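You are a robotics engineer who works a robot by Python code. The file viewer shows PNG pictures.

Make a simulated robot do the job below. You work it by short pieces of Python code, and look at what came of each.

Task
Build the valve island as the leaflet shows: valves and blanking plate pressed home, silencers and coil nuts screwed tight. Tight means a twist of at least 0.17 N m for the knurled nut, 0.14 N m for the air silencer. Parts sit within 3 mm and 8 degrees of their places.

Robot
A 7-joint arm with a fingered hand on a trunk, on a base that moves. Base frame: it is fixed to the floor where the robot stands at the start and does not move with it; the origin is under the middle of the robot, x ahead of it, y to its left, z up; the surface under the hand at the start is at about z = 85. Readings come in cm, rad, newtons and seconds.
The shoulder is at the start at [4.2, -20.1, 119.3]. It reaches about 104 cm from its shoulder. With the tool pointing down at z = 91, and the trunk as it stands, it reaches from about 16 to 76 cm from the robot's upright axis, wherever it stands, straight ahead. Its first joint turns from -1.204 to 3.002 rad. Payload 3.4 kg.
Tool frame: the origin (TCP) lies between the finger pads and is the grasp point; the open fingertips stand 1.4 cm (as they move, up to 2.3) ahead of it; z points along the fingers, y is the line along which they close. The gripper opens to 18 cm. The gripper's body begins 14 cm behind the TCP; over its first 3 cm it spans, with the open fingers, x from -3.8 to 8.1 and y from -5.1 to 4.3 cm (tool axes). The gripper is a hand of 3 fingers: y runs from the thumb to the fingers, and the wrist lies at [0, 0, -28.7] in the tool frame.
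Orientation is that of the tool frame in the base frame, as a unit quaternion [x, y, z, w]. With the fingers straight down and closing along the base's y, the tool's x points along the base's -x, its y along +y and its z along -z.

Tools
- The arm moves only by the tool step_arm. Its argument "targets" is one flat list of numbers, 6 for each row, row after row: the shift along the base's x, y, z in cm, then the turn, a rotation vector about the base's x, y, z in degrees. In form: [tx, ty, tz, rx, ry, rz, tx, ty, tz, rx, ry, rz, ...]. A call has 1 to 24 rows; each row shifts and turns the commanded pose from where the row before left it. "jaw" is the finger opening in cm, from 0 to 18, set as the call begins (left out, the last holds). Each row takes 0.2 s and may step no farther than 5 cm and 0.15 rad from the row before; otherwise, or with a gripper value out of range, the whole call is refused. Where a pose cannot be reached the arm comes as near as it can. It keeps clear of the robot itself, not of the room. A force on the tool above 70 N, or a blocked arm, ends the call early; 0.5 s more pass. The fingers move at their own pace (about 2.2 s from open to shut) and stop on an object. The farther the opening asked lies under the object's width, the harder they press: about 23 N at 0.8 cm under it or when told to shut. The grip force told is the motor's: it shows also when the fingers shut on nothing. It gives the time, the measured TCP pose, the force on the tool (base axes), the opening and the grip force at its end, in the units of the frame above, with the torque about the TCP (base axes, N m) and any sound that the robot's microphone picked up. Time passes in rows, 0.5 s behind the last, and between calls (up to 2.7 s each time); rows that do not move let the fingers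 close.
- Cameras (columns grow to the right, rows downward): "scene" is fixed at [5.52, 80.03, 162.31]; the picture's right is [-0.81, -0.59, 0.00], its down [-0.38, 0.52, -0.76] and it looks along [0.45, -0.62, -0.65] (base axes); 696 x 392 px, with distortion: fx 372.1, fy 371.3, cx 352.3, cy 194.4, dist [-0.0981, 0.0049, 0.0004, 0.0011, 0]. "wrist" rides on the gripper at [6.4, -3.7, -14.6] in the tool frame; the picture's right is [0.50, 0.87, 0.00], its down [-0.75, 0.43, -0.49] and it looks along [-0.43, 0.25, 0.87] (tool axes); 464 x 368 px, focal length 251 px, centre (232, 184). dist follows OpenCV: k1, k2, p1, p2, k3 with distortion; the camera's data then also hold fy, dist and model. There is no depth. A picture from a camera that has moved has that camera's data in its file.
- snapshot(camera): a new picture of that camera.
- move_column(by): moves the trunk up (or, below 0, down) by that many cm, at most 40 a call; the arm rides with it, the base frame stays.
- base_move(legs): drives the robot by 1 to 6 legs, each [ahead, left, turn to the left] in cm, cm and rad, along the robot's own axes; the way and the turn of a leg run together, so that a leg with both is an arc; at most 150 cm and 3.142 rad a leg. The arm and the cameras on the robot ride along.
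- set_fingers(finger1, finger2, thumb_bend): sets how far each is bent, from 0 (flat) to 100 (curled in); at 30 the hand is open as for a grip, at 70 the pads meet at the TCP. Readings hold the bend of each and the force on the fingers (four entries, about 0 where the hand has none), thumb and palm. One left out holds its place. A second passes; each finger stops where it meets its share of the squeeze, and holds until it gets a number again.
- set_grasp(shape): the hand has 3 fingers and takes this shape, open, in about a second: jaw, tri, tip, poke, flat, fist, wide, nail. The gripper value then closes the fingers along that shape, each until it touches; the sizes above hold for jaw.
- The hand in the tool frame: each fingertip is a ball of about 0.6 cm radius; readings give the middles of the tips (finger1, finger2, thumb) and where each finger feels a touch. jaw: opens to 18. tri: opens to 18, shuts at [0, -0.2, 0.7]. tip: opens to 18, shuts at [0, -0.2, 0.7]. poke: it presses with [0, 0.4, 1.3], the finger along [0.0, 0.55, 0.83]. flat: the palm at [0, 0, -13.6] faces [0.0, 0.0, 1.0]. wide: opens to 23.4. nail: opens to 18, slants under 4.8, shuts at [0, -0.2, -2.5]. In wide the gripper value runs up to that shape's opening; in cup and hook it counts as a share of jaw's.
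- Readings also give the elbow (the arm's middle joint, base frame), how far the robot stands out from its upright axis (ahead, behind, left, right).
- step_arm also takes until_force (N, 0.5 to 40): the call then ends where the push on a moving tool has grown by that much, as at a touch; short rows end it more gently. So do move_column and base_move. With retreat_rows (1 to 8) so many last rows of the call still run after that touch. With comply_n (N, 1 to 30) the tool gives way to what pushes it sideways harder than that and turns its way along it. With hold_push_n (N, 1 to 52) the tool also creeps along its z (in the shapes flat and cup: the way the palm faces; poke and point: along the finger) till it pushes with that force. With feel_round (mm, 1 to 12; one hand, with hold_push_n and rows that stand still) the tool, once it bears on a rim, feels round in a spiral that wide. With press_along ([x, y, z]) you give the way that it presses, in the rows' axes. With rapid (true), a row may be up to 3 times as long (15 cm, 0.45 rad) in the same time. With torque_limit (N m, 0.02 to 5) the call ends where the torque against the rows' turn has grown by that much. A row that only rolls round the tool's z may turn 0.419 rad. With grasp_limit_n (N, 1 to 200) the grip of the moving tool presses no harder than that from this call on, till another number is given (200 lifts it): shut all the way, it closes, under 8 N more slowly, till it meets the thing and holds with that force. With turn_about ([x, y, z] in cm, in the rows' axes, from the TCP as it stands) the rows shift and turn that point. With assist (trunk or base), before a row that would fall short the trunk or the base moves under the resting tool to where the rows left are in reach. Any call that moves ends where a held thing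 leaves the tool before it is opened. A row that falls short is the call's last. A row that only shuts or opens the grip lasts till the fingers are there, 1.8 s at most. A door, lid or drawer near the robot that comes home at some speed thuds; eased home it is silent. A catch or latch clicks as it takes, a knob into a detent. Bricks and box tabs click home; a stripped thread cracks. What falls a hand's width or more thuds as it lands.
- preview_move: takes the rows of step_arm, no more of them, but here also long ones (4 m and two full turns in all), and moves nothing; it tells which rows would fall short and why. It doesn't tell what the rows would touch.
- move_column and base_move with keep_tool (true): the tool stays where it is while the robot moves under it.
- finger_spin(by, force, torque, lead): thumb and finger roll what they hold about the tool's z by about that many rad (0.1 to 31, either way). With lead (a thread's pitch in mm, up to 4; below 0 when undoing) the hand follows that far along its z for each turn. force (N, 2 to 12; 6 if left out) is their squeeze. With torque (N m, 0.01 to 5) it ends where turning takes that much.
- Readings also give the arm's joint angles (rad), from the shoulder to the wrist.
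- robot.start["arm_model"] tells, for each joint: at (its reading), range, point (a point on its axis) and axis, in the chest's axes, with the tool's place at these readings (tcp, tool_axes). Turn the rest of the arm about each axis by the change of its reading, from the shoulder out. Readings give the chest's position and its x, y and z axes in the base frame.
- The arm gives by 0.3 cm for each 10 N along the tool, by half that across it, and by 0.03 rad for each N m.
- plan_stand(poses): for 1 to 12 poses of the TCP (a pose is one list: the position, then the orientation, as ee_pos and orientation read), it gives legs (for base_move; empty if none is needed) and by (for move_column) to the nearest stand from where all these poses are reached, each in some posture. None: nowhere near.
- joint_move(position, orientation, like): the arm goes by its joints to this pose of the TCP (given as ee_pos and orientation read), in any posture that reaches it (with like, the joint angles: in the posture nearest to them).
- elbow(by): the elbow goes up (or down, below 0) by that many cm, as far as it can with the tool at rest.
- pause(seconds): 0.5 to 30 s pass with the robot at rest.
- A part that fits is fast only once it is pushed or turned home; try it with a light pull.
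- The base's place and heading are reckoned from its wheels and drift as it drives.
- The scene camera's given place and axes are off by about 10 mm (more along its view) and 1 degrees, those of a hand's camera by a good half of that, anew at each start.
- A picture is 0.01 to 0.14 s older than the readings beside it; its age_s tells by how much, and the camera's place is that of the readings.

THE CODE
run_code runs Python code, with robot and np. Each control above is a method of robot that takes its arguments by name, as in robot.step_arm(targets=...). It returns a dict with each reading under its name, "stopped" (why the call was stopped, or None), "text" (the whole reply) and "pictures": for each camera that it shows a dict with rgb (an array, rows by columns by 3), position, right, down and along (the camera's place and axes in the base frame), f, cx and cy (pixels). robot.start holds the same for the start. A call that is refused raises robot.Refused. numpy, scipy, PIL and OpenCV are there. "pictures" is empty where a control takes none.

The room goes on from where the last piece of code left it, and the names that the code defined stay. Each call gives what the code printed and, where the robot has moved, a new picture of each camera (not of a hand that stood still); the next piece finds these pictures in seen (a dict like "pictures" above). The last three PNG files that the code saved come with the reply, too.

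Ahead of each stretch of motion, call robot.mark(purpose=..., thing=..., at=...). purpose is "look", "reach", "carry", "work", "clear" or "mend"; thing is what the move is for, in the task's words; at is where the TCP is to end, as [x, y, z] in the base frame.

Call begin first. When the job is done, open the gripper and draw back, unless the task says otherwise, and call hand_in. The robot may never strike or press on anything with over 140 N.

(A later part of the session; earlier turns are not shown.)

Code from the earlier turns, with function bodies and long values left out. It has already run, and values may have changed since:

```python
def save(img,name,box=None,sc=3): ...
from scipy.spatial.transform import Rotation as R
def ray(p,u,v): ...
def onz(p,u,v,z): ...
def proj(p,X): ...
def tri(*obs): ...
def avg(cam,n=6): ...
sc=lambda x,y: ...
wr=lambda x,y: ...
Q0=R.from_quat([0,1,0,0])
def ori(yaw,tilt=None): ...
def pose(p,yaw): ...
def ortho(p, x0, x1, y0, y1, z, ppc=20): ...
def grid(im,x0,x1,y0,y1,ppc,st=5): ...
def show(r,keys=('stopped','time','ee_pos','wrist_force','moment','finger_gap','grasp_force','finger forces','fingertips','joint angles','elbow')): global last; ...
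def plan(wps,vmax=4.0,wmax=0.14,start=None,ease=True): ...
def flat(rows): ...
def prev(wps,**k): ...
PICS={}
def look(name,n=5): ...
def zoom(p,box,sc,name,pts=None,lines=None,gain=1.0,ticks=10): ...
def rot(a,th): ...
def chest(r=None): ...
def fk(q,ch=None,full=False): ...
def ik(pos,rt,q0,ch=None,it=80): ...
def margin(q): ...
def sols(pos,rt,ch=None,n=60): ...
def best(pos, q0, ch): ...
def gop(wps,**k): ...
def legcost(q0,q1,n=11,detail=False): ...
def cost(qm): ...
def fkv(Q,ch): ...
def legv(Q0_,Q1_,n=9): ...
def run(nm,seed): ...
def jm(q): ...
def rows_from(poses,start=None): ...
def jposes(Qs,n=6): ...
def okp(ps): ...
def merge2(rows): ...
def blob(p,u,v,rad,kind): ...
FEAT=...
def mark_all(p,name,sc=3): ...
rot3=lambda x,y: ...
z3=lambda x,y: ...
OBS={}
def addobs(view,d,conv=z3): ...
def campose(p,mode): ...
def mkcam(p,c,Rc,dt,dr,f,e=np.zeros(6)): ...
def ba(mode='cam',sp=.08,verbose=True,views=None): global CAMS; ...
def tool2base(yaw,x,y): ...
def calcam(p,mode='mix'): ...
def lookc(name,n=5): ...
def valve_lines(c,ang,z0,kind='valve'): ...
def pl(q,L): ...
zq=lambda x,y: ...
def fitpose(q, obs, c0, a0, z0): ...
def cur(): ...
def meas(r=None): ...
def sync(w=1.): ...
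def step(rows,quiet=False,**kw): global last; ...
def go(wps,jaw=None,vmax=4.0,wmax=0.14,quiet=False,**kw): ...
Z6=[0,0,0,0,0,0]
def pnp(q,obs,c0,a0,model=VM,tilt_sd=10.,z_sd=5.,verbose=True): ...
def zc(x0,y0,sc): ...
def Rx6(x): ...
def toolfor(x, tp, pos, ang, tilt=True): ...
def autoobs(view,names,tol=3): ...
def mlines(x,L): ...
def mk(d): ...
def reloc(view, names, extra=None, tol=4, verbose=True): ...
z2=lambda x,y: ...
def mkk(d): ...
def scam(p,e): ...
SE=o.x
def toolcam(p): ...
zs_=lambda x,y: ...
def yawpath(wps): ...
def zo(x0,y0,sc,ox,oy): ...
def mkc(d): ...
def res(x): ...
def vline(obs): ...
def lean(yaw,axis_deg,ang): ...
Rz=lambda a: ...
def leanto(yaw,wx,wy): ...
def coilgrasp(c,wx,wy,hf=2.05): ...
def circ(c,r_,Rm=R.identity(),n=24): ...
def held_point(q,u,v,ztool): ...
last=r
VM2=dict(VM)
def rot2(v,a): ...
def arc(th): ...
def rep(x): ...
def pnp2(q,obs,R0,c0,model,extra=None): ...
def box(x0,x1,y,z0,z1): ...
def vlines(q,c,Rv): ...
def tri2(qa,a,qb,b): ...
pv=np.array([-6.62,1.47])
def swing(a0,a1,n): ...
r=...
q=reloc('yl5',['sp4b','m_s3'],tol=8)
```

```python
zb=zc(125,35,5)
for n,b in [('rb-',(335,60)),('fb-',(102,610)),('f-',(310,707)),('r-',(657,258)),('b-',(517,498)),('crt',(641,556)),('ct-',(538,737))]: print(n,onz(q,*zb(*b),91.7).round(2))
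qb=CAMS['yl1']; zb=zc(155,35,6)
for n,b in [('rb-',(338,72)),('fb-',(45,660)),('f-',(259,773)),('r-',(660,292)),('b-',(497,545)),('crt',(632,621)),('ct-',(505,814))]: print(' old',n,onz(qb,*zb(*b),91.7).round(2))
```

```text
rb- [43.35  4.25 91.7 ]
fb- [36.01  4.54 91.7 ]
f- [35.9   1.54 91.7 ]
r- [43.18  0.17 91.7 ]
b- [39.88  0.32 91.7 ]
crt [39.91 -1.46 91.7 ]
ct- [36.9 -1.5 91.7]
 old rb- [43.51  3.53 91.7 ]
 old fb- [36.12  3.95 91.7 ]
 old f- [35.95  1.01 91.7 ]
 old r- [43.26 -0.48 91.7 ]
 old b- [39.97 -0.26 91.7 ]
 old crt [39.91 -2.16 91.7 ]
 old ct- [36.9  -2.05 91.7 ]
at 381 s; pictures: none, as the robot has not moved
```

```python
r=gop([([38.42,-1.2,92.3],177.3),([38.42,-1.2,90.72],177.3)],vmax=.5,until_force=3,grasp_limit_n=13)
print(r['bend'])
if not r['stopped']:
    r=robot.set_fingers(finger1=68,finger2=68); show(r); print(r['bend'])
    if min(r['finger forces'][:2])<5: r=robot.pause(seconds=1.2); show(r); print(r['bend'])
q=lookc('yl6'); q=reloc('yl6',['sp4b','m_s3'],tol=8); zoom(q,(125,35,305,215),5,'b.png',gain=1.3)
```

```text
{'stopped': None, 'time': 382.9, 'ee_pos': [38.7, -1.26, 90.62], 'wrist_force': [-0.1, -0.4, 0.2], 'moment': [0.0, 0.04, 0.0], 'finger_gap': 7.63, 'grasp_force': 0.1, 'finger forces': [0.0, 0.0, 0.1, 0.0, 0.1, 0.0], 'fingertips': [[3.0, 1.62, 0.69], [-3.02, 1.78, 0.72], [-0.07, -6.9, 0.87]], 'joint angles': [0.822, 1.864, -0.862, 2.264, -1.468, 1.361, -1.045], 'elbow': [8.92, -19.43, 126.76]} yaw/tilt [177.02  -0.12   0.23]
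   joints allow a turn about the tool's z of : [4.014, -1.92]
   est [38.476 -1.212 90.7  ] dev [ 0.28 -0.06 -0.1 ]
[57.0, 57.0, 42.0]
{'stopped': None, 'time': 384.2, 'ee_pos': [38.69, -1.29, 90.63], 'wrist_force': [-0.5, -1.3, -0.4], 'moment': [0.0, 0.0, -0.01], 'finger_gap': 6.21, 'grasp_force': 4.2, 'finger forces': [4.1, 3.9, 0.0, 0.0, 0.0, 0.1], 'fingertips': [[1.45, 0.7, 0.8], [-1.82, 0.63, 0.91], [-0.07, -6.9, 0.87]], 'joint angles': [0.822, 1.864, -0.862, 2.264, -1.468, 1.361, -1.045], 'elbow': [8.92, -19.43, 126.76]} yaw/tilt [177.02  -0.23   0.22]
   mean force : [-0.07, -0.19, 0.1]
   touch : [[1.12, 0.72, 0.74], [-1.36, 0.69, 0.83], None]
[65.0, 64.0, 42.0]
{'stopped': None, 'time': 385.5, 'ee_pos': [38.69, -1.24, 90.6], 'wrist_force': [-0.1, 0.9, -0.6], 'moment': [0.01, 0.04, 0.01], 'finger_gap': 6.3, 'grasp_force': 5.2, 'finger forces': [5.6, 5.4, 0.1, 0.0, 0.0, 0.0], 'fingertips': [[1.38, 0.81, 0.8], [-1.9, 0.68, 0.94], [-0.07, -6.9, 0.87]], 'joint angles': [0.82, 1.864, -0.862, 2.264, -1.468, 1.361, -1.047], 'elbow': [8.92, -19.43, 126.76]} yaw/tilt [177.14  -0.12   0.23]
   mean force : [-0.06, 0.28, 0.19]
   touch : [[0.86, 0.85, 0.68], [-1.5, 0.69, 0.82], None]
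[66.0, 64.0, 42.0]
reloc [-0.032 -0.037 -0.016] [-0.005  0.     0.029] {'sp4b': [0.0, 0.1], 'm_s3': [0.0, -0.1]}
at 385 s; pictures: scene, wrist, b.png
```

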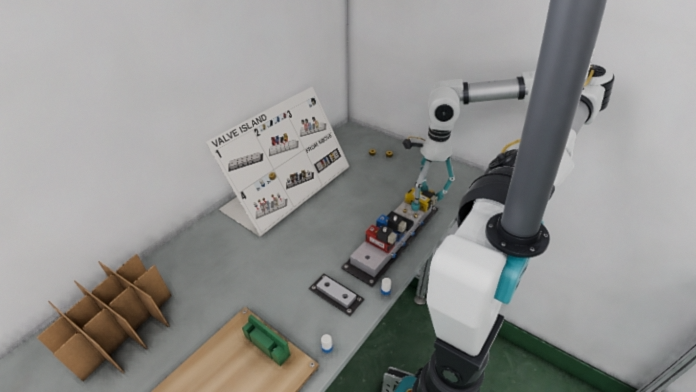

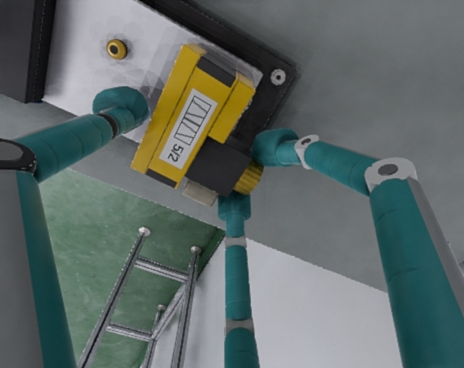

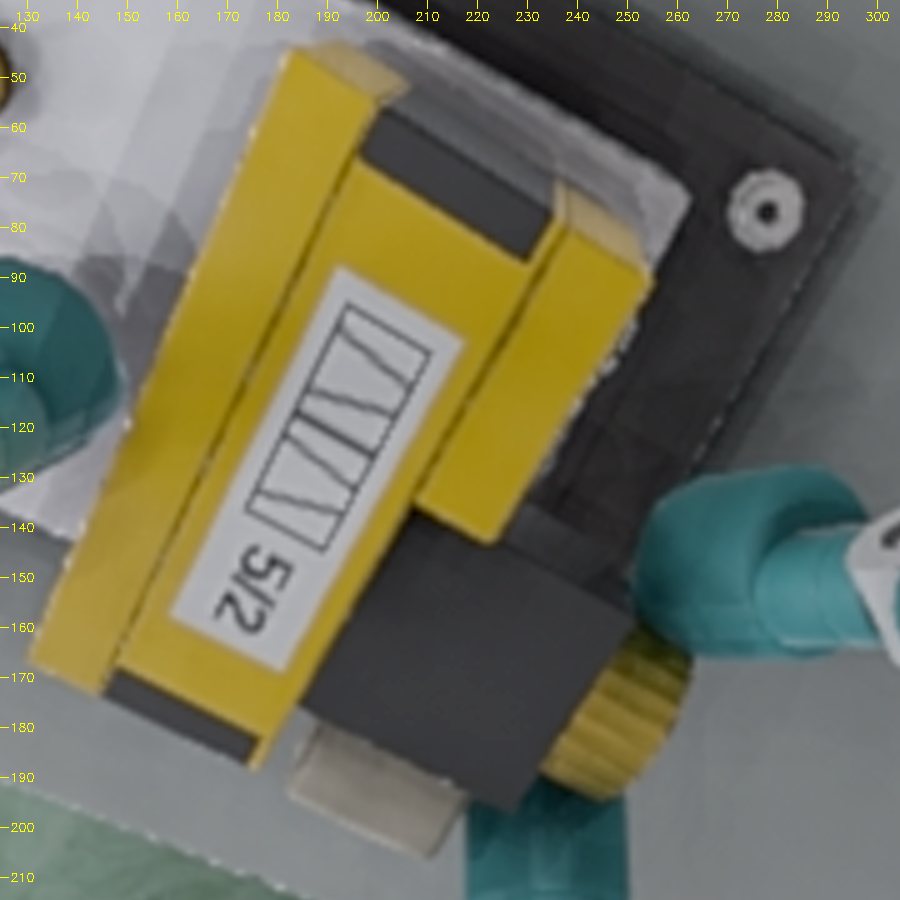

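```python
sync(1.)
pv=np.array([-6.62,1.1])
rows=swing(0,20,8); rows[:,1]-=0.04
r=step(np.r_[rows,[Z6,Z6]])
q=lookc('yl7'); q=reloc('yl7',['sp4b','m_s3'],tol=8); zoom(q,(125,35,305,215),5,'b.png',gain=1.3)
s=avg('scene',4); sq=scam(s,SE); zoom(sq,(385,160,465,240),11,'a.png',gain=1.2)
```

```text
{'stopped': None, 'time': 387.5, 'ee_pos': [38.53, -0.76, 92.88], 'wrist_force': [-0.5, 0.5, -1.0], 'moment': [0.03, 0.03, 0.0], 'finger_gap': 6.36, 'grasp_force': 5.0, 'finger forces': [5.3, 5.2, 0.0, 0.1, 0.0, 0.0], 'fingertips': [[1.27, 0.91, 0.78], [-1.93, 0.56, 0.87], [-0.07, -6.9, 0.87]], 'joint angles': [0.838, 1.868, -0.808, 2.272, -1.424, 1.415, -1.037], 'elbow': [8.78, -19.59, 127.31]} yaw/tilt [177.14  -0.12   0.23]
   mean force : [-0.17, 0.46, -1.44]
   touch : [[0.83, 0.81, 0.68], [-1.55, 0.59, 0.86], None]
   joints allow a turn about the tool's z of : [4.538, -1.92]
   est [38.687 -0.78  92.814] dev [-0.196  0.025  0.082]
reloc [-0.087 -0.01   0.106] [-0.009  0.024  0.008] {'sp4b': [-0.1, 0.0], 'm_s3': [0.1, 0.0]}
at 388 s; pictures: scene, wrist, b.png, a.png
```

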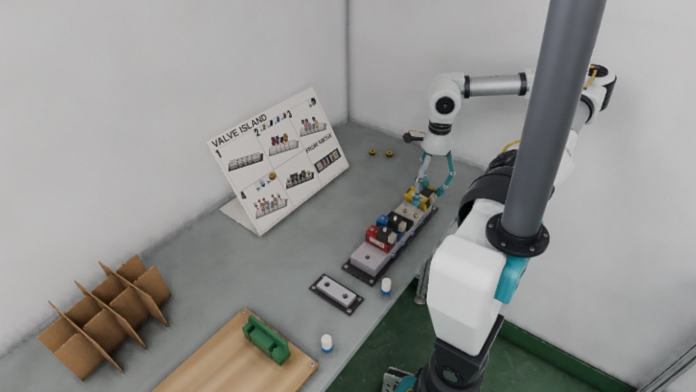

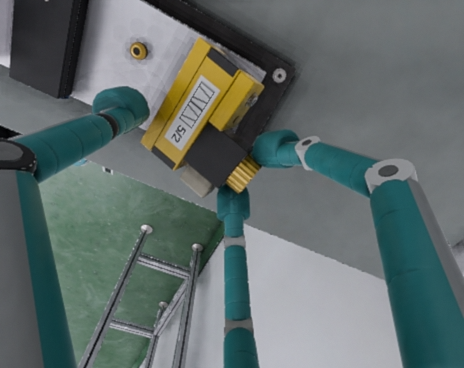

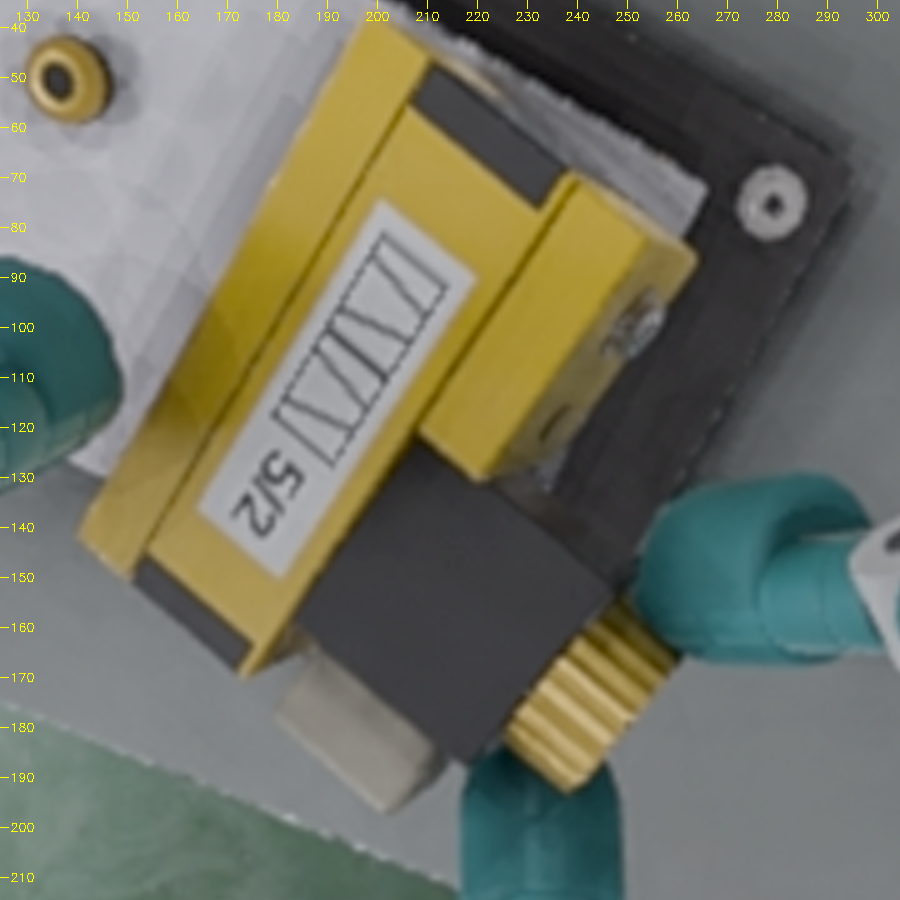

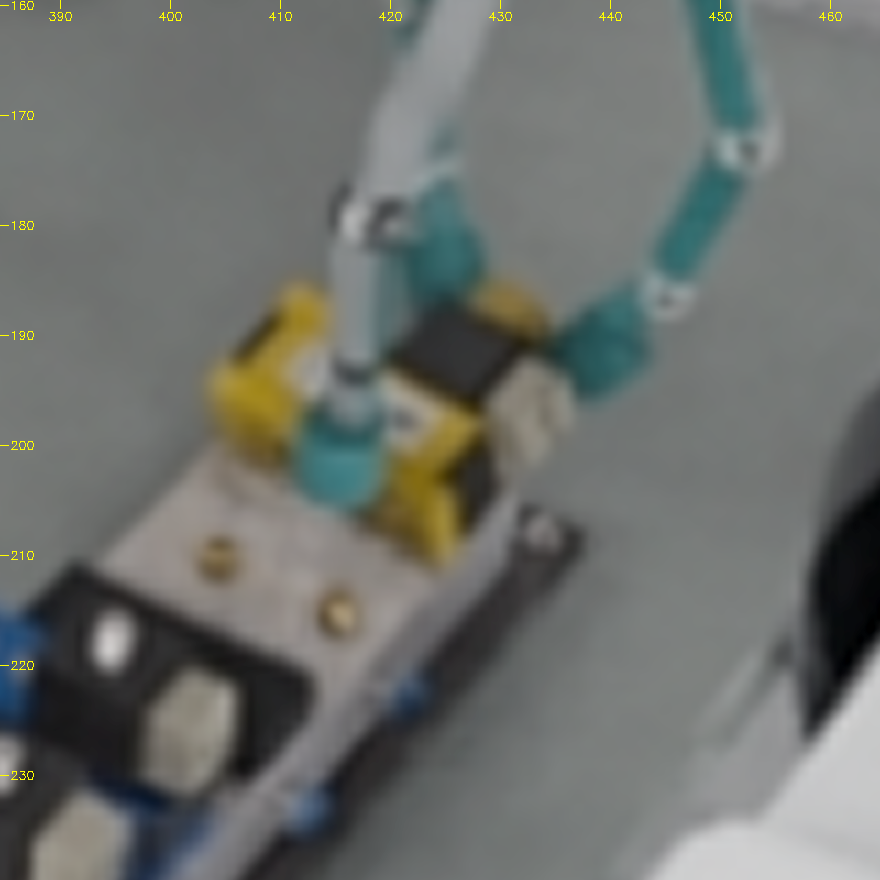

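```python
V4={'rb-':[-3.7,-1.5,0],'fb-':[3.7,-1.5,0],'f-':[3.7,-1.5,2.98],'r-':[-3.7,-1.5,4.03],'r+':[-3.7,1.5,4.03],'b-':[-.4,-1.5,4.03],'b+':[-.4,1.5,4.03],'crt':[-.3,-1.45,6.0],'ct-':[2.7,-1.45,6.0],'crt+':[-.3,1.45,6.0],'ct+':[2.7,1.45,6.0],'rb+':[-3.7,1.5,0],'fb+':[3.7,1.5,0],'f+':[3.7,1.5,2.98],'nutm':[1.2,0,6.6],'nut':[1.2,0,7.15],'btn':[-2.7,0,4.1],'led':[-1.2,0,4.1],'sf':[2.4,0,0],'sr':[-1.2,0,0]}
zb=zc(125,35,5)
obs={k:zb(*v) for k,v in {'rb-':(371,10),'fb-':(77,538),'f-':(243,678),'r-':(652,230),'r+':(698,262),'b-':(478,483),'crt':(612,592),'ct-':(467,765)}.items()}
c,Rv=pnp2(q,obs,R.from_euler('x',70,degrees=True)*R.from_euler('z',180,degrees=True),[40,4.5,90.2],V4)
def rep2(c,Rv):
    for k in ['rb+','fb+','rb-','fb-','nutm']: print(k,(Rv.apply(V4[k])+c).round(2),end='; ')
    print('tilt',np.degrees(np.arccos(Rv.apply([0,0,1])[2])).round(1))
    tp=meas()
    for t in last.get('touch',[]):
        if t: w=tp[1].apply(t)+tp[0]; print('touch',w.round(2),'in valve',Rv.inv().apply(w-c).round(2))
rep2(c,Rv)
```

```text
c [40.13  4.59 89.98] axes [[-0.99, 0.14, 0.032], [-0.082, -0.362, -0.928], [-0.119, -0.921, 0.37]] res [-0.1 -0.2 -0.  -0.2  0.6  0.4  0.1  0.7 -0.1 -0.1  0.9 -0.9 -1.1 -0.6 -0.3  1.3]
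rb+ [43.67  3.52 88.46]; fb+ [36.35  4.56 88.7 ]; rb- [43.91  4.61 91.25]; fb- [36.59  5.65 91.49]; nutm [38.16 -1.33 92.46]; tilt 68.3
touch [39.32 -1.61 92.2 ] in valve [0.   0.25 6.63]
touch [36.95 -1.27 92.01] in valve [2.39 0.49 6.53]
at 388 s; pictures: none, as the robot has not moved
```

```python
pv=np.array([-5.72,3.4])
robot.mark(purpose="mend", thing="yellow valve", at=[39.0,3.0,95.9])
rows=swing(0,42,12); rows[:,1]-=0.05; rows[:,0]=0.03
r=step(np.r_[rows,[Z6,Z6]])
q=lookc('yl8'); q=reloc('yl8',['sp4b','m_s3'],tol=8); zoom(q,(150,20,330,200),5,'b.png',gain=1.3)
s=avg('scene',4); sq=scam(s,SE); zoom(sq,(375,160,455,240),11,'a.png',gain=1.2)
```

```text
{'stopped': None, 'time': 390.4, 'ee_pos': [38.8, 2.31, 95.97], 'wrist_force': [-0.1, 0.1, -0.9], 'moment': [0.01, 0.06, 0.01], 'finger_gap': 6.51, 'grasp_force': 5.5, 'finger forces': [5.0, 5.4, 0.1, 0.0, 0.1, 0.0], 'fingertips': [[1.25, 0.98, 0.74], [-1.93, 0.56, 0.87], [-0.07, -6.9, 0.87]], 'joint angles': [0.841, 1.766, -0.66, 2.302, -1.393, 1.562, -0.915], 'elbow': [11.25, -20.1, 124.52]} yaw/tilt [177.02  -0.12   0.23]
   mean force : [0.67, -0.41, -1.0]
   touch : [[0.84, 0.85, 0.71], [-1.62, 0.57, 0.96], None]
   joints allow a turn about the tool's z of : [4.014, -2.094]
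   est [38.998  2.354 95.809] dev [-0.247 -0.055  0.202]
reloc [-0.058 -0.035  0.058] [-0.021  0.019  0.004] {'sp4b': [-0.1, 0.0], 'm_s3': [0.1, 0.0]}
at 390 s; pictures: scene, wrist, b.png, a.png
```

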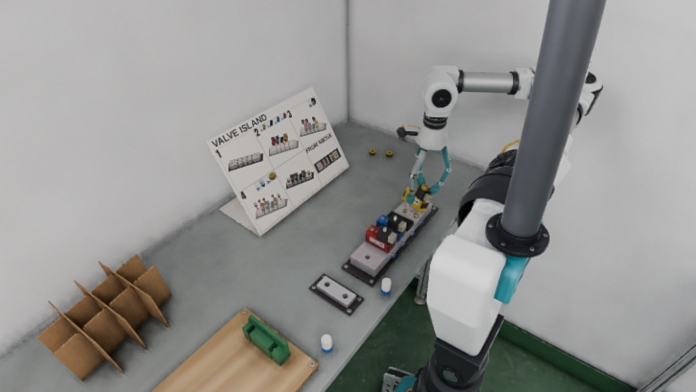

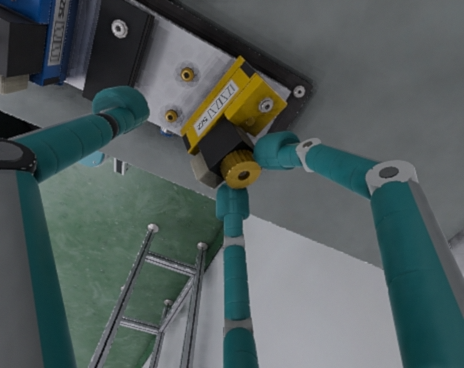

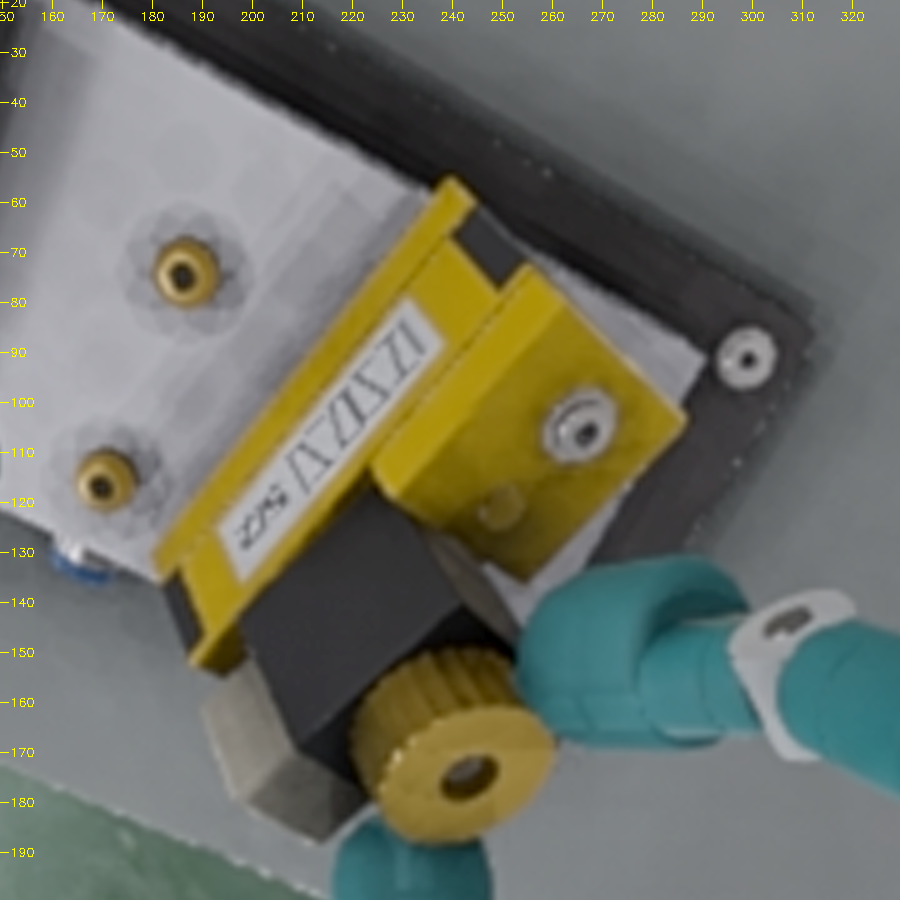

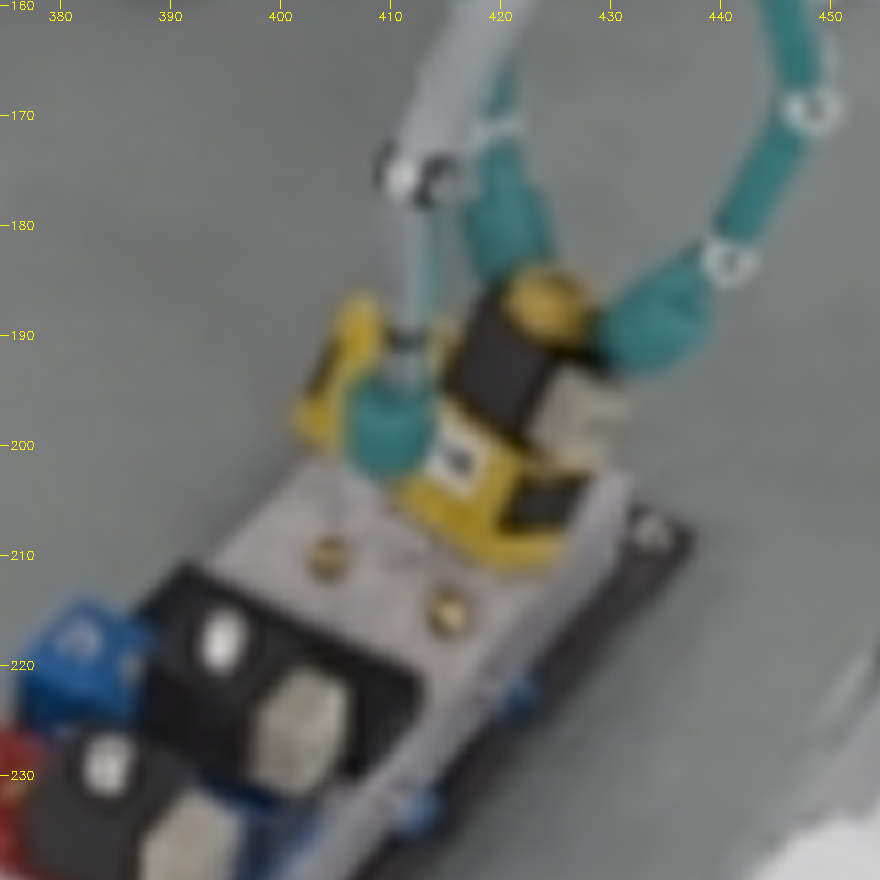

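```python
zb=zc(150,20,5)
obs={k:zb(*v) for k,v in {'rb-':(451,174),'fb-':(152,558),'f-':(190,658),'r-':(545,285),'r+':(689,419),'b-':(394,500),'b+':(526,583),'crt':(464,603),'ct-':(297,752),'nut':(469,774),'btn':(583,427),'led':(502,508)}.items()}
c,Rv=pnp2(q,obs,R.from_euler('x',30,degrees=True)*R.from_euler('z',170,degrees=True),[40,4.5,89.5],V4)
rep2(c,Rv)
```

```text
c [40.53  4.65 89.27] axes [[-0.971, 0.24, -0.01], [-0.208, -0.861, -0.464], [-0.12, -0.448, 0.886]] res [-0.9 -0.1 -0.2 -1.6  0.8  1.1  4.   3.2  0.1  0.  -0.2 -0.1  0.4  1.  -4.1 -1.7 -0.4  0.6  0.4 -0.6 -0.5 -0.5  0.5 -0.1]
rb+ [43.81  2.47 88.61]; fb+ [36.63  4.25 88.54]; rb- [44.43  5.05 90.  ]; fb- [37.25  6.83 89.93]; nutm [38.57  1.98 95.1 ]; tilt 27.7
touch [39.6   1.42 95.26] in valve [0.07 0.2  6.86]
touch [37.15  1.83 95.  ] in valve [2.54 0.47 6.75]
at 390 s; pictures: none, as the robot has not moved
```

```python
pv=np.array([-2.13,6.42])
rows=swing(0,28,9); d=rows[:,1].copy(); rows[:,0]=0.24*d; rows[:,1]=0.97*d-0.015
robot.mark(purpose="mend", thing="yellow valve", at=[39.6,5.4,96.2])
r=step(np.r_[rows,[Z6,Z6]])
q=lookc('yl9'); q=reloc('yl9',['sp4b','m_s3','K_btn'],tol=8); zoom(q,(170,20,350,200),5,'b.png',gain=1.3)
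s=avg('scene',4); sq=scam(s,SE); zoom(sq,(375,160,455,240),11,'a.png',gain=1.2)
```

```text
{'stopped': 'stopped in row 5: the held thing left the tool; the commanded pose is now the measured one', 'time': 391.8, 'ee_pos': [39.17, 3.35, 95.97], 'wrist_force': [0.7, 0.4, 0.1], 'moment': [0.01, -0.01, -0.03], 'finger_gap': 6.18, 'grasp_force': 0.1, 'finger forces': [0.0, 0.0, 0.1, 0.1, 0.1, 0.1], 'fingertips': [[0.87, 0.81, 0.72], [-1.1, 0.52, 0.77], [-0.07, -6.9, 0.87]], 'joint angles': [0.836, 1.707, -0.62, 2.306, -1.405, 1.613, -0.864], 'elbow': [13.1, -20.49, 123.22]} yaw/tilt [177.02  -0.23   0.22]
   joints allow a turn about the tool's z of : [4.363, -2.094]
   stopped in row 5 : the held thing left the tool; the commanded pose is now the measured one
   est [39.17  3.35 95.97] dev [-0.611 -2.034 -0.087]
reloc [-0.004 -0.03   0.089] [-0.017 -0.022  0.082] {'sp4b': [-0.1, -0.1], 'm_s3': [0.2, -0.2], 'K_btn': [-0.1, 0.2]}
at 392 s; pictures: scene, wrist, b.png, a.png
```

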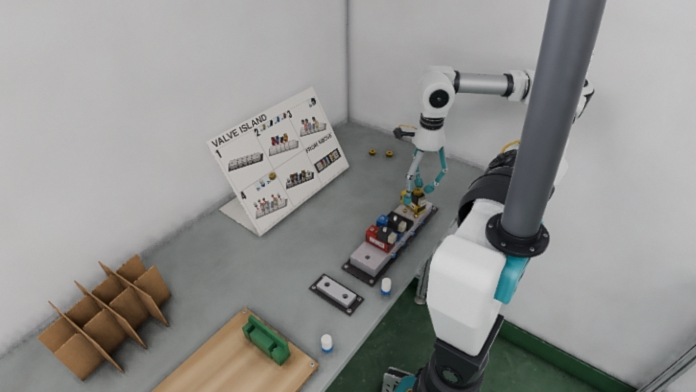

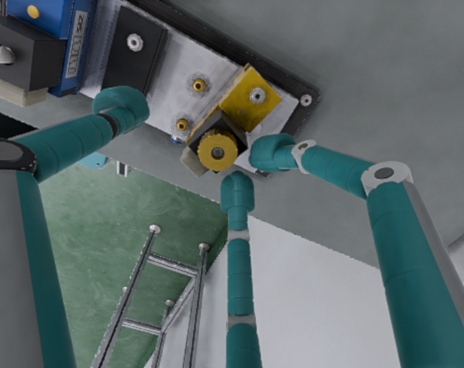

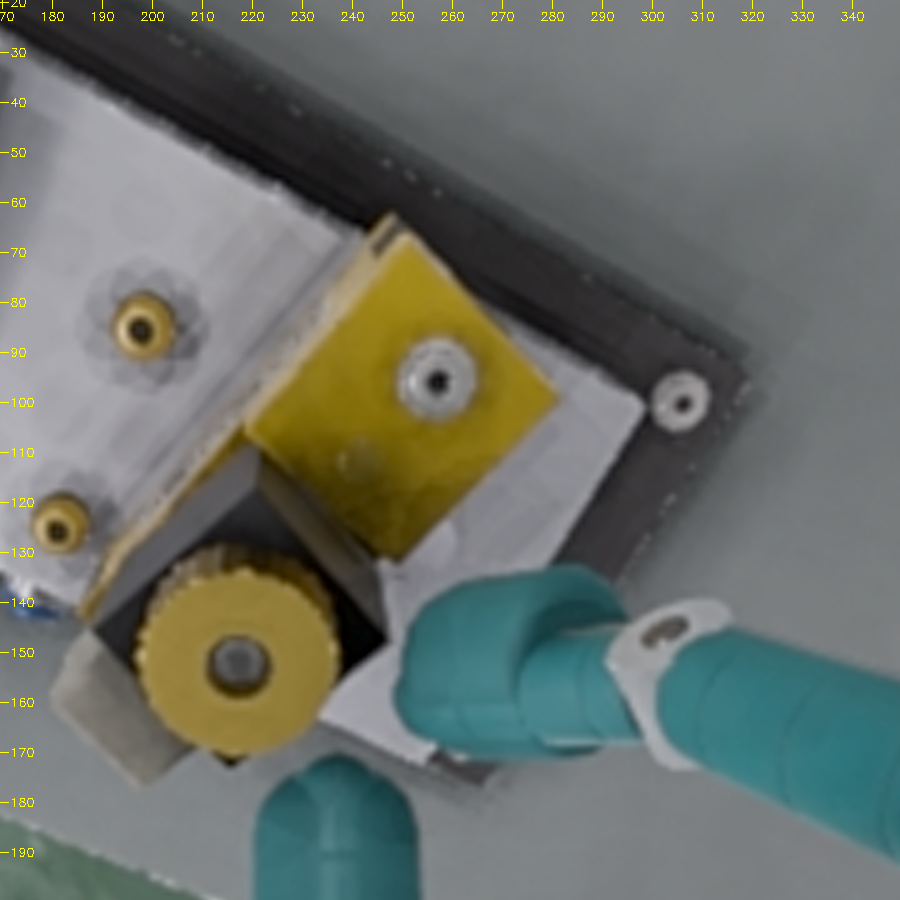

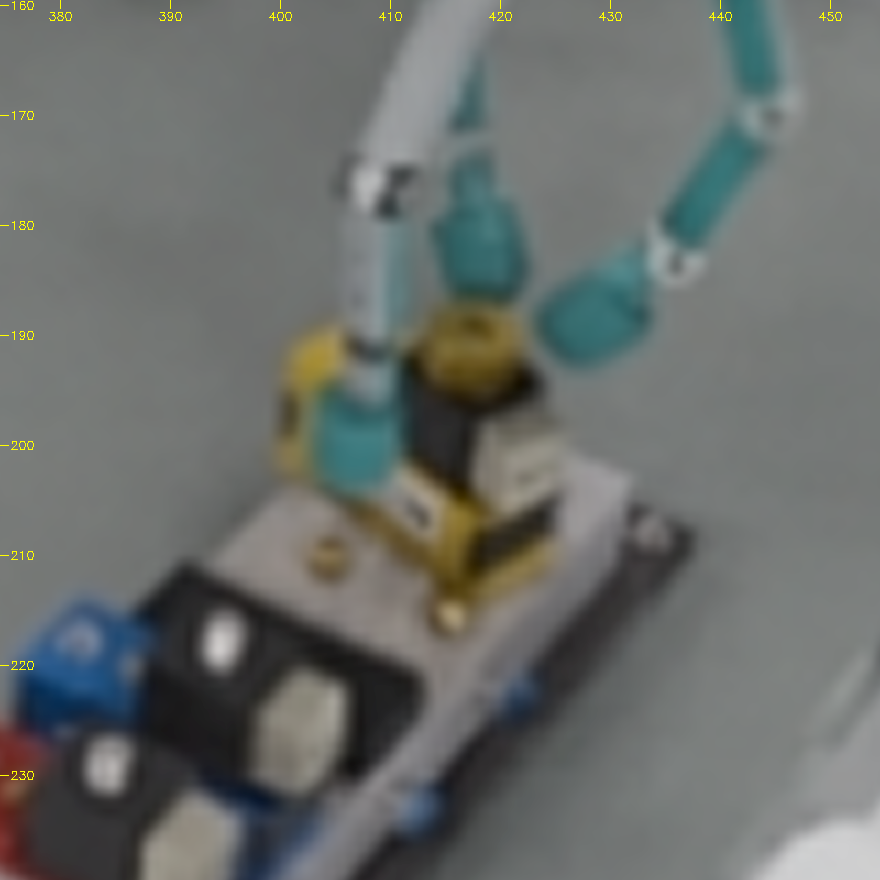

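```python
zb=zc(170,20,5)
obs={k:zb(*v) for k,v in {'rb-':(391,212),'r-':(412,236),'r+':(561,399),'b-':(249,423),'b+':(397,563),'crt':(259,482),'crt+':(388,638),'ct-':(92,630),'nut':(239,665),'btn':(437,380),'led':(357,460)}.items()}
c,Rv=pnp2(q,obs,R.from_euler('z',166,degrees=True),[40.5,4.5,88.8],V4)
rep2(c,Rv); CY,RY=c,Rv
for n in ['y1','y2','y3','y4','k2','k3','k4','red6','red7','red8','red9','red10']:
    p=PICS[n]; print(n,p['tcp'][0].round(2),(p['tcp'][1]*Q0.inv()).as_euler('zyx',degrees=True).round(1),p['tips'])
```

```text
c [40.69  4.82 88.26] axes [[-0.958, 0.285, -0.025], [-0.284, -0.958, -0.035], [-0.034, -0.027, 0.999]] res [ 0.3 -1.3  0.2  1.1  0.1  0.6 -0.8  0.7 -0.7  0.5 -4.3 -1.2  1.5 -3.6  0.1  0.7  0.4 -0.5 -0.1  0.2  0.7 -0.1]
rb+ [43.81  2.33 88.3 ]; fb+ [36.72  4.44 88.12]; rb- [44.66  5.2  88.41]; fb- [37.57  7.31 88.22]; nutm [39.31  4.99 94.83]; tilt 2.5
y1 [78.55 47.47 91.99] [-95.6  -3.5  -0. ] [[3.35, 1.9, 0.77], [-3.22, 1.84, 0.71], [-0.03, -3.84, 0.78]]
y2 [78.66 47.73 87.81] [-95.6  -3.5  -0.1] [[0.27, 0.9, 0.33], [-0.55, 0.96, 0.24], [0.0, -2.68, 0.63]]
y3 [39.96  8.87 92.84] [ 1.6  0.1 -0.9] [[0.29, 0.63, 0.41], [-0.57, 0.59, 0.38], [-0.04, -3.07, 0.62]]
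y4 [39.8  9.2 90.9] [ 2.2 -2.4 -0.6] [[0.1, 0.6, 0.27], [-0.47, 0.73, 0.34], [0.03, -2.95, 0.65]]
k2 [51.6  50.65 87.06] [81.4  0.   0. ] [[0.47, 1.19, 0.32], [-0.35, 1.2, 0.33], [-0.01, -2.39, 0.61]]
k3 [40.28 12.27 92.12] [179.7   1.3   4.1] [[0.47, 1.19, 0.32], [-0.35, 1.2, 0.33], [-0.01, -2.39, 0.61]]
k4 [40.16 12.38 90.16] [179.4   1.2   4. ] [[0.33, 1.18, 0.15], [-0.23, 1.33, 0.28], [-0.01, -2.39, 0.61]]
red6 [59.92 33.53 87.75] [117.1  -0.2   0. ] [[0.12, 0.93, 0.37], [-0.68, 0.8, 0.35], [-0.03, -2.89, 0.62]]
red7 [39.91 21.97 93.54] [-176.3    0.2    3. ] [[0.13, 0.6, 0.4], [-0.83, 0.53, 0.44], [0.02, -3.14, 0.58]]
red8 [40.18 21.84 91.86] [-175.1   -0.4    1.9] [[0.11, 0.6, 0.47], [-0.83, 0.53, 0.44], [0.02, -3.14, 0.58]]
red9 [40.13 21.63 90.91] [-174.3    0.8    6.7] [[0.03, 0.68, 0.41], [-0.66, 0.69, 0.39], [0.01, -3.0, 0.61]]
red10 [40.18 21.75 90.76] [-174.5    0.6    3.2] [[-0.06, 0.68, 0.25], [-0.66, 0.69, 0.39], [0.01, -3.0, 0.61]]
at 392 s; pictures: none, as the robot has not moved
```

```python
obs.pop('crt'); obs.pop('crt+')
c,Rv=pnp2(q,obs,R.from_euler('z',166,degrees=True),[40.5,4.5,88.8],V4,extra=lambda c,Rv:np.r_[Rv.apply([0,0,1])[:2]/.002,(c[2]-88.73)/.02])
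yaw=np.degrees(np.arctan2(*Rv.apply([1,0,0])[[1,0]])); print(yaw)
G=c+Rv.apply([0.45,1.2,0]); G[2]=91.4; print(G)
sync(1.)
robot.mark(purpose="mend", thing="yellow valve", at=G.round(1).tolist())
p0=cur()[0]
r=step([[0.1,0,0.05,0,0,-1.5],[.2,.05,0.05,0,0,-3],[.2,.05,0,0,0,-3]],jaw=9,grasp_limit_n=200,quiet=True)
r=gop([([G[0],G[1],94.5],yaw),(G,yaw)],vmax=1.0,until_force=4)
q=lookc('yl10'); zoom(q,(120,20,340,240),4,'b.png',gain=1.3)
```

```text
c [40.63  4.76 88.71] axes [[-0.962, 0.274, 0.0], [-0.274, -0.962, -0.001], [0.0, -0.001, 1.0]] res [ 0.4 -0.2  0.  -0.3  1.1 -0.1 -1.3  0.7 -0.1  1.3 -1.2  1.3 -0.3 -0.7  0.2 -0.5  0.8 -0.1]
164.0705995947704
[39.873  3.725 91.4  ]
{'stopped': None, 'time': 395.6, 'ee_pos': [39.95, 3.89, 91.45], 'wrist_force': [0.3, 0.4, -0.1], 'moment': [0.01, -0.04, -0.04], 'finger_gap': 8.93, 'grasp_force': 0.1, 'finger forces': [0.0, 0.1, 0.1, 0.0, 0.0, 0.0], 'fingertips': [[4.41, 2.62, 0.78], [-4.5, 2.56, 0.71], [0.05, -5.11, 0.67]], 'joint angles': [0.761, 1.662, -0.674, 2.304, -1.511, 1.539, -0.614], 'elbow': [14.52, -20.65, 121.84]} yaw/tilt [164.13   0.34   0.05]
   joints allow a turn about the tool's z of : [3.491, -2.269]
   est [39.888  3.758 91.41 ] dev [0.077 0.165 0.05 ]
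at 396 s; pictures: scene, wrist, b.png
```

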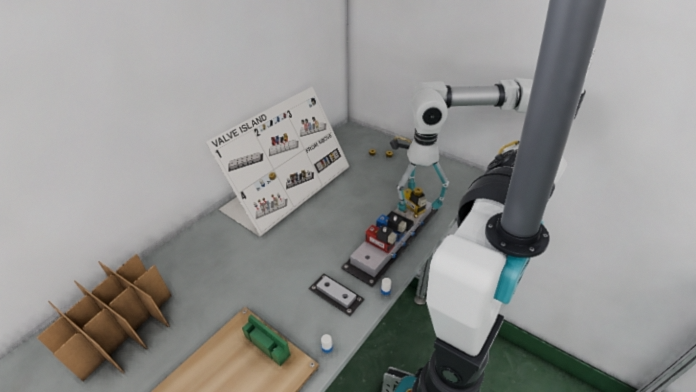

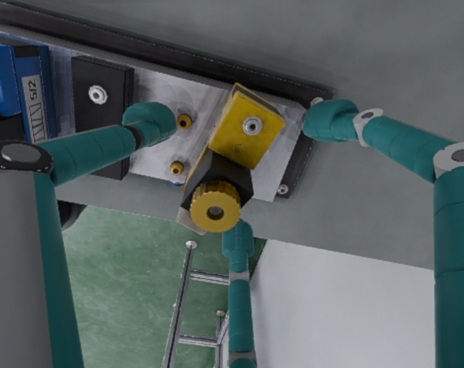

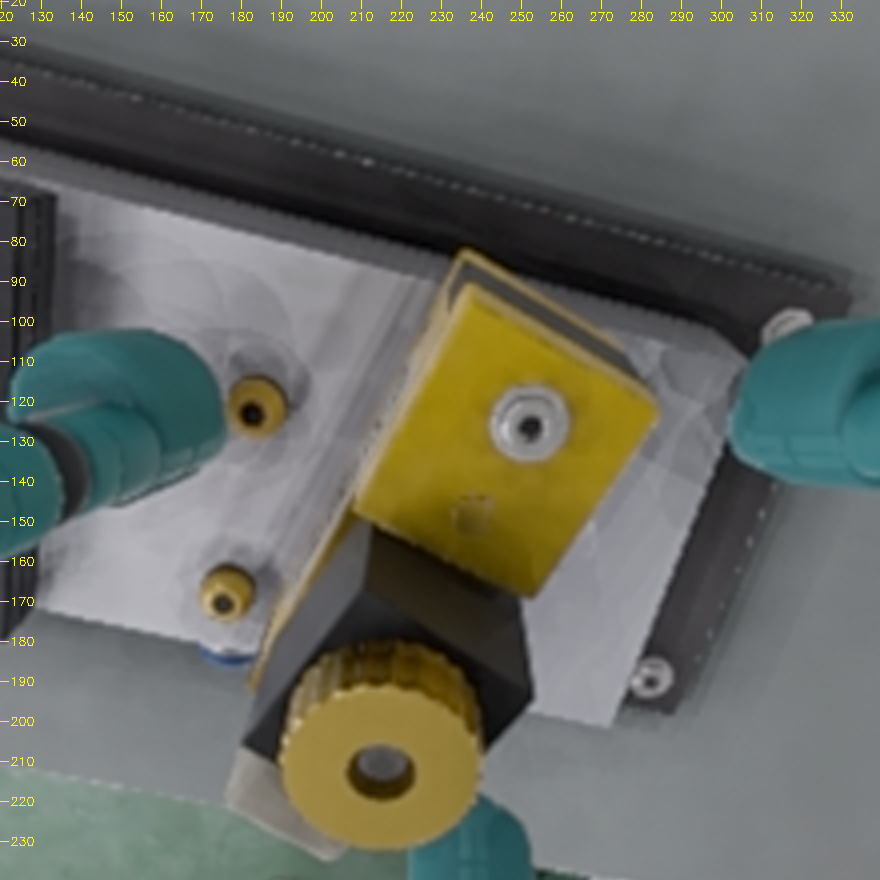

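```python
robot.mark(purpose="mend", thing="yellow valve", at=[39.7,6.8,93.0])
r=step([Z6]*3,jaw=0)
r=step([Z6]*3) if r['grasp_force']<15 else r
q=lookc('yl11'); zoom(q,(120,20,340,240),4,'b.png',gain=1.3)
```

```text
{'stopped': None, 'time': 399.0, 'ee_pos': [39.95, 3.9, 91.4], 'wrist_force': [-0.1, 1.2, 0.4], 'moment': [-0.02, 0.0, 0.03], 'finger_gap': 3.18, 'grasp_force': 23.0, 'finger forces': [12.3, 13.9, 0.0, 0.1, 18.0, 0.0], 'fingertips': [[0.65, 0.68, 0.37], [-0.19, 0.81, 0.49], [0.04, -2.83, 0.53]], 'joint angles': [0.759, 1.66, -0.674, 2.304, -1.513, 1.539, -0.614], 'elbow': [14.54, -20.3, 121.17]} yaw/tilt [164.13   0.34   0.05]
   mean force : [-0.14, -0.15, -0.02]
   touch : [[0.49, 0.55, 0.42], [-0.16, 0.48, 0.46], [-0.04, -2.52, 0.59]]
   joints allow a turn about the tool's z of : [3.491, -2.269]
   est [39.9    3.786 91.408] dev [ 0.062  0.142 -0.01 ]
at 399 s; pictures: scene, wrist, b.png
```

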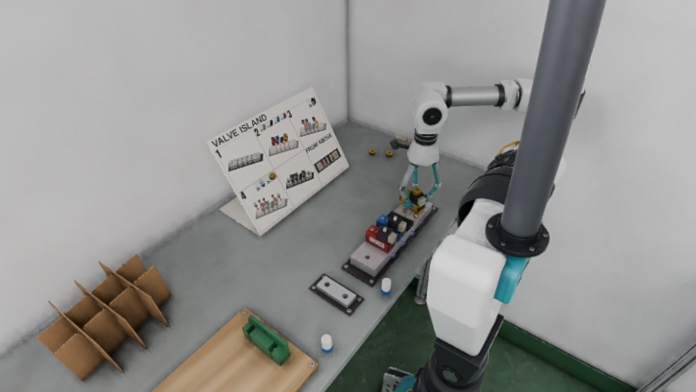

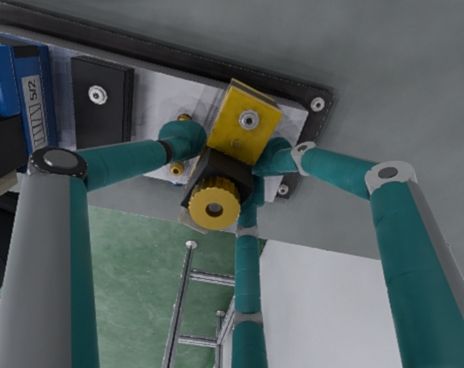

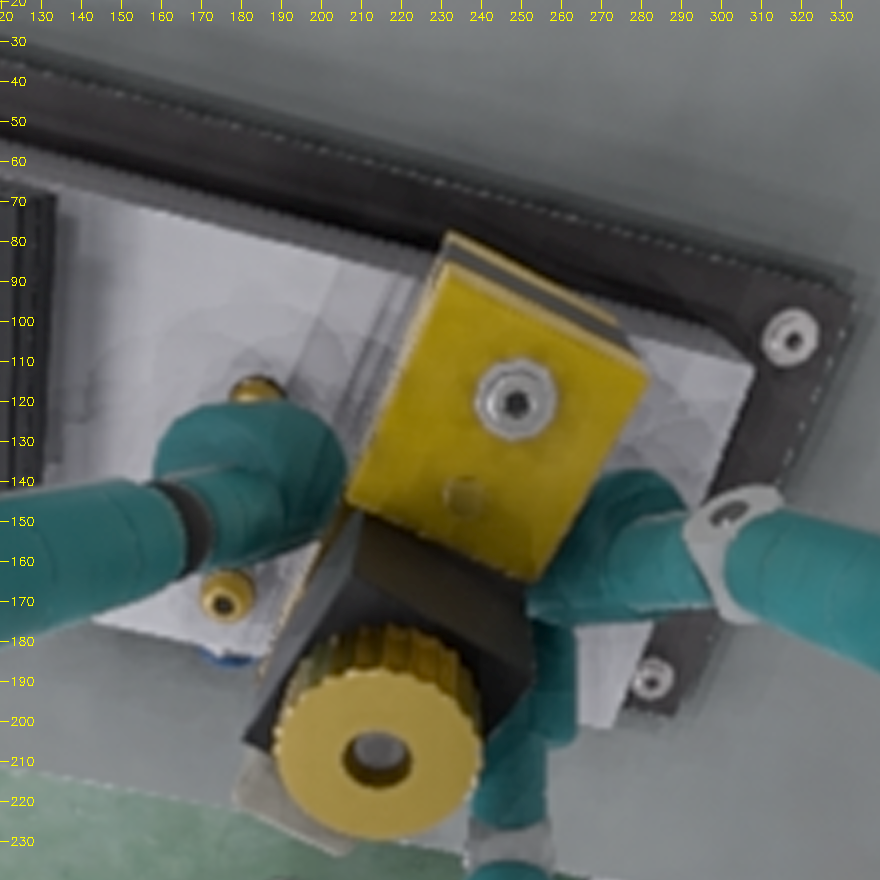

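```python
r=gop([([39.88,4.0,92.7],165),([39.7,6.85,92.9],182)],vmax=0.8,wmax=.07)
q=lookc('yl12'); q=reloc('yl12',['m_s3','K_btn','B_btn','holeR'],tol=6); zoom(q,(150,40,330,250),4.2,'b.png',gain=1.3)
```

```text
{'stopped': None, 'time': 401.2, 'ee_pos': [39.77, 6.92, 92.88], 'wrist_force': [0.5, 0.4, -2.9], 'moment': [-0.05, -0.01, -0.01], 'finger_gap': 3.24, 'grasp_force': 23.3, 'finger forces': [16.8, 21.5, 0.0, 0.0, 29.8, 0.0], 'fingertips': [[0.59, 0.36, 0.42], [-0.21, 0.49, 0.53], [-0.02, -3.16, 0.59]], 'joint angles': [0.799, 1.524, -0.606, 2.347, -1.518, 1.686, -0.791], 'elbow': [17.87, -20.19, 117.88]} yaw/tilt [-178.17    0.23   -0.23]
   touch : [[0.49, 0.15, 0.63], [-0.16, 0.21, 0.74], [0.03, -2.88, 0.65]]
   joints allow a turn about the tool's z of : [3.84, -2.094]
   est [39.714  6.864 92.896] dev [ 0.07  0.07 -0.02]
miss yl12 holeR [281.616 163.315] (np.float64(286.54554434594303), np.float64(167.00742340029188))
reloc [-0.033  0.011 -0.08 ] [-0.072 -0.102  0.921] {'m_s3': [1.0, -0.1], 'K_btn': [-1.2, -1.3], 'B_btn': [0.2, 0.8]}
at 401 s; pictures: scene, wrist, b.png
```

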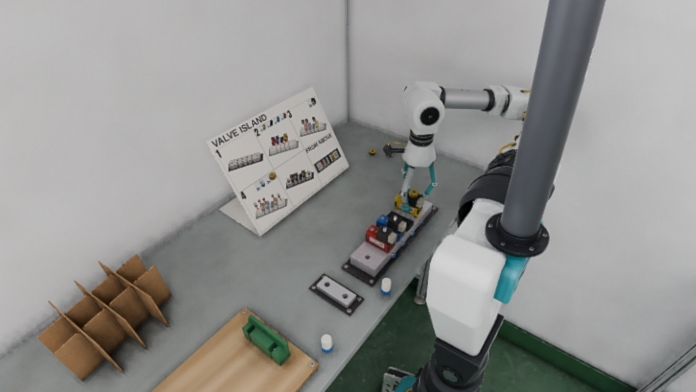

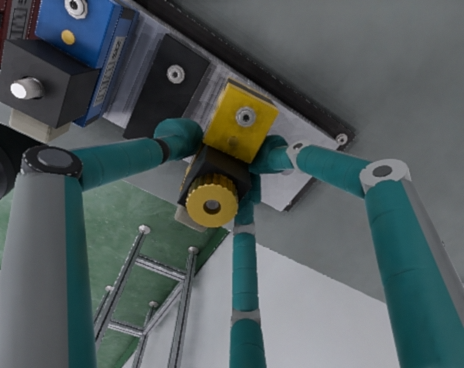

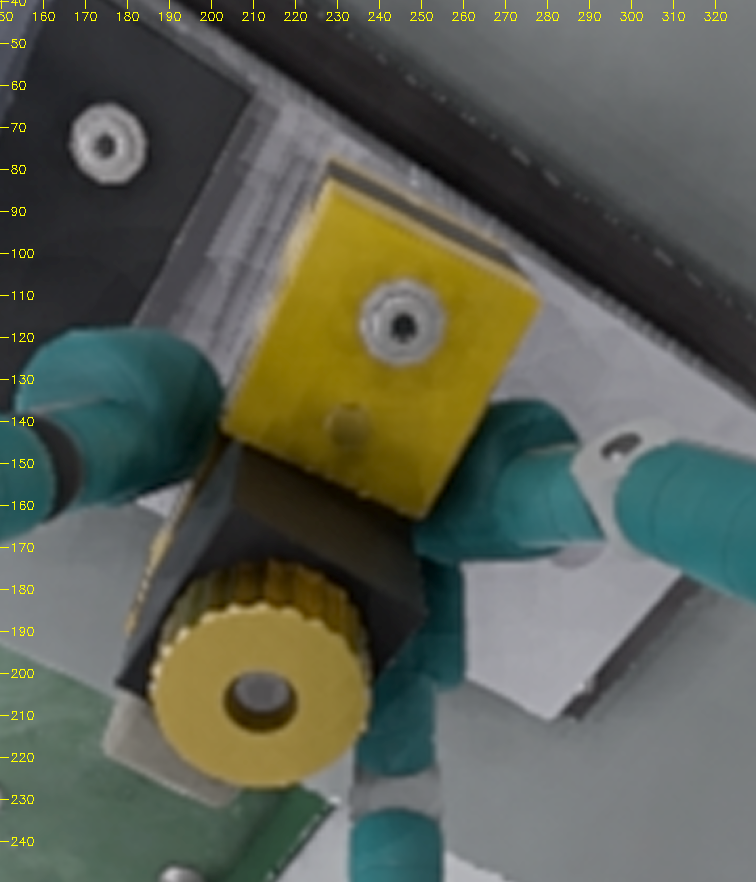

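```python
qq=calcam(PICS['yl12'])
names=['m_s3','K_btn','B_btn','holeR','cRB','cRF','B_stem']
zoom(qq,(0,0,380,230),2.6,'a.png',pts=proj(qq,np.array([FEAT[n][0] for n in names])),gain=1.2,ticks=20)
print(OBS['yl12'],proj(qq,np.array([FEAT[n][0] for n in names])).round(1))
```

```text
{'m_s3': (np.float64(339.0730541991875), np.float64(140.21365423540493)), 'K_btn': (np.float64(175.35732533840385), np.float64(73.7710731071753)), 'B_btn': (np.float64(73.88200170645501), np.float64(0.15123080183665372))} [[341.7 138.2]
 [175.1  73.4]
 [ 75.5   4.5]
 [286.5 167. ]
 [339.5 143.8]
 [281.3 211.1]
 [ 18.   89.3]]
at 401 s; pictures: a.png
```

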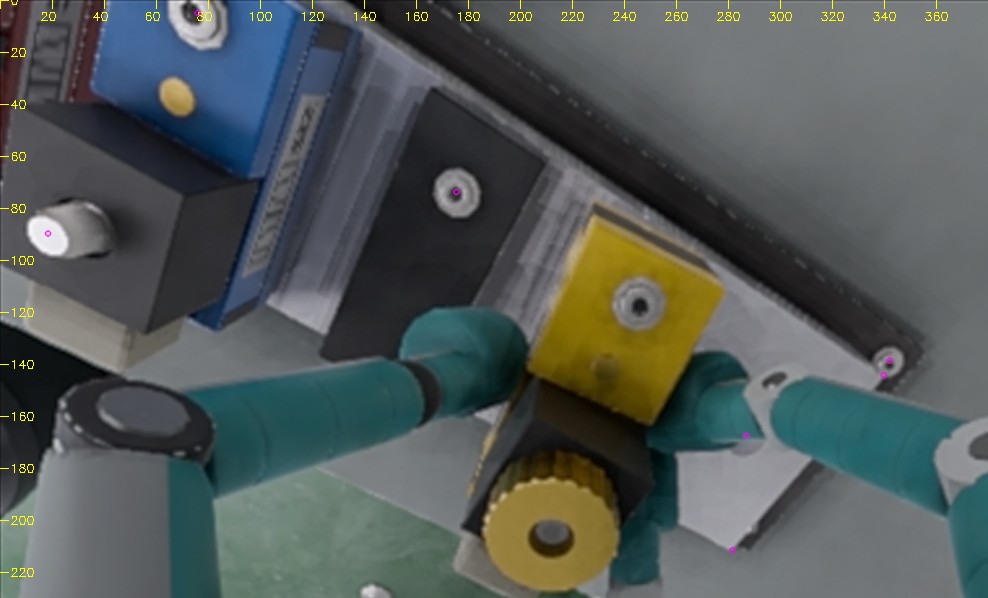

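```python
zb=zc(150,40,4.2)
q=reloc('yl12',['K_btn'],extra={'cRF':zb(551,720),'m_s3':(341.6,138.5),'B_stem':(18.2,89.6)})
obs={k:zb(*v) for k,v in {'r-':(330,181),'r+':(541,301),'b-':(222,428),'b+':(424,521),'nut':(261,700),'btn':(402,323),'led':(348,428),'rb-':(331,156),'f-':(128,632)}.items()}
x=pnp(q,obs,[40.14,8,90.6],180,model=VM2,tilt_sd=20.,z_sd=.3)
Rv=Rx6(x); print('holes',(Rv.apply([[-1.2,0,0],[2.4,0,0]])+x[:3]).round(2))
tp=cur(); pos,rot=toolfor(x,tp,[40.14,7.98,x[2]],180.); print(pos,(rot*Q0.inv()).as_euler('zyx',degrees=True))
```

```text
reloc [0.021 0.013 0.012] [-0.004  0.008  0.056] {'K_btn': [-0.2, -0.1], 'cRF': [0.3, 0.2], 'm_s3': [-0.1, -0.1], 'B_stem': [0.1, 0.0]}
pnp [ 40.286   8.262  90.619 186.054  -1.017   0.83 ] res [-0.2  1.9  1.1 -0.4 -0.   0.5 -0.6 -0.4 -0.5 -0.9  0.2 -0.6  0.3 -0.1  0.  -0.8 -0.4  0.9]
holes [[41.48  8.39 90.6 ]
 [37.9   8.01 90.66]]
[39.387  6.614 92.862] [175.92   -0.883   0.882]
at 401 s; pictures: none, as the robot has not moved
```

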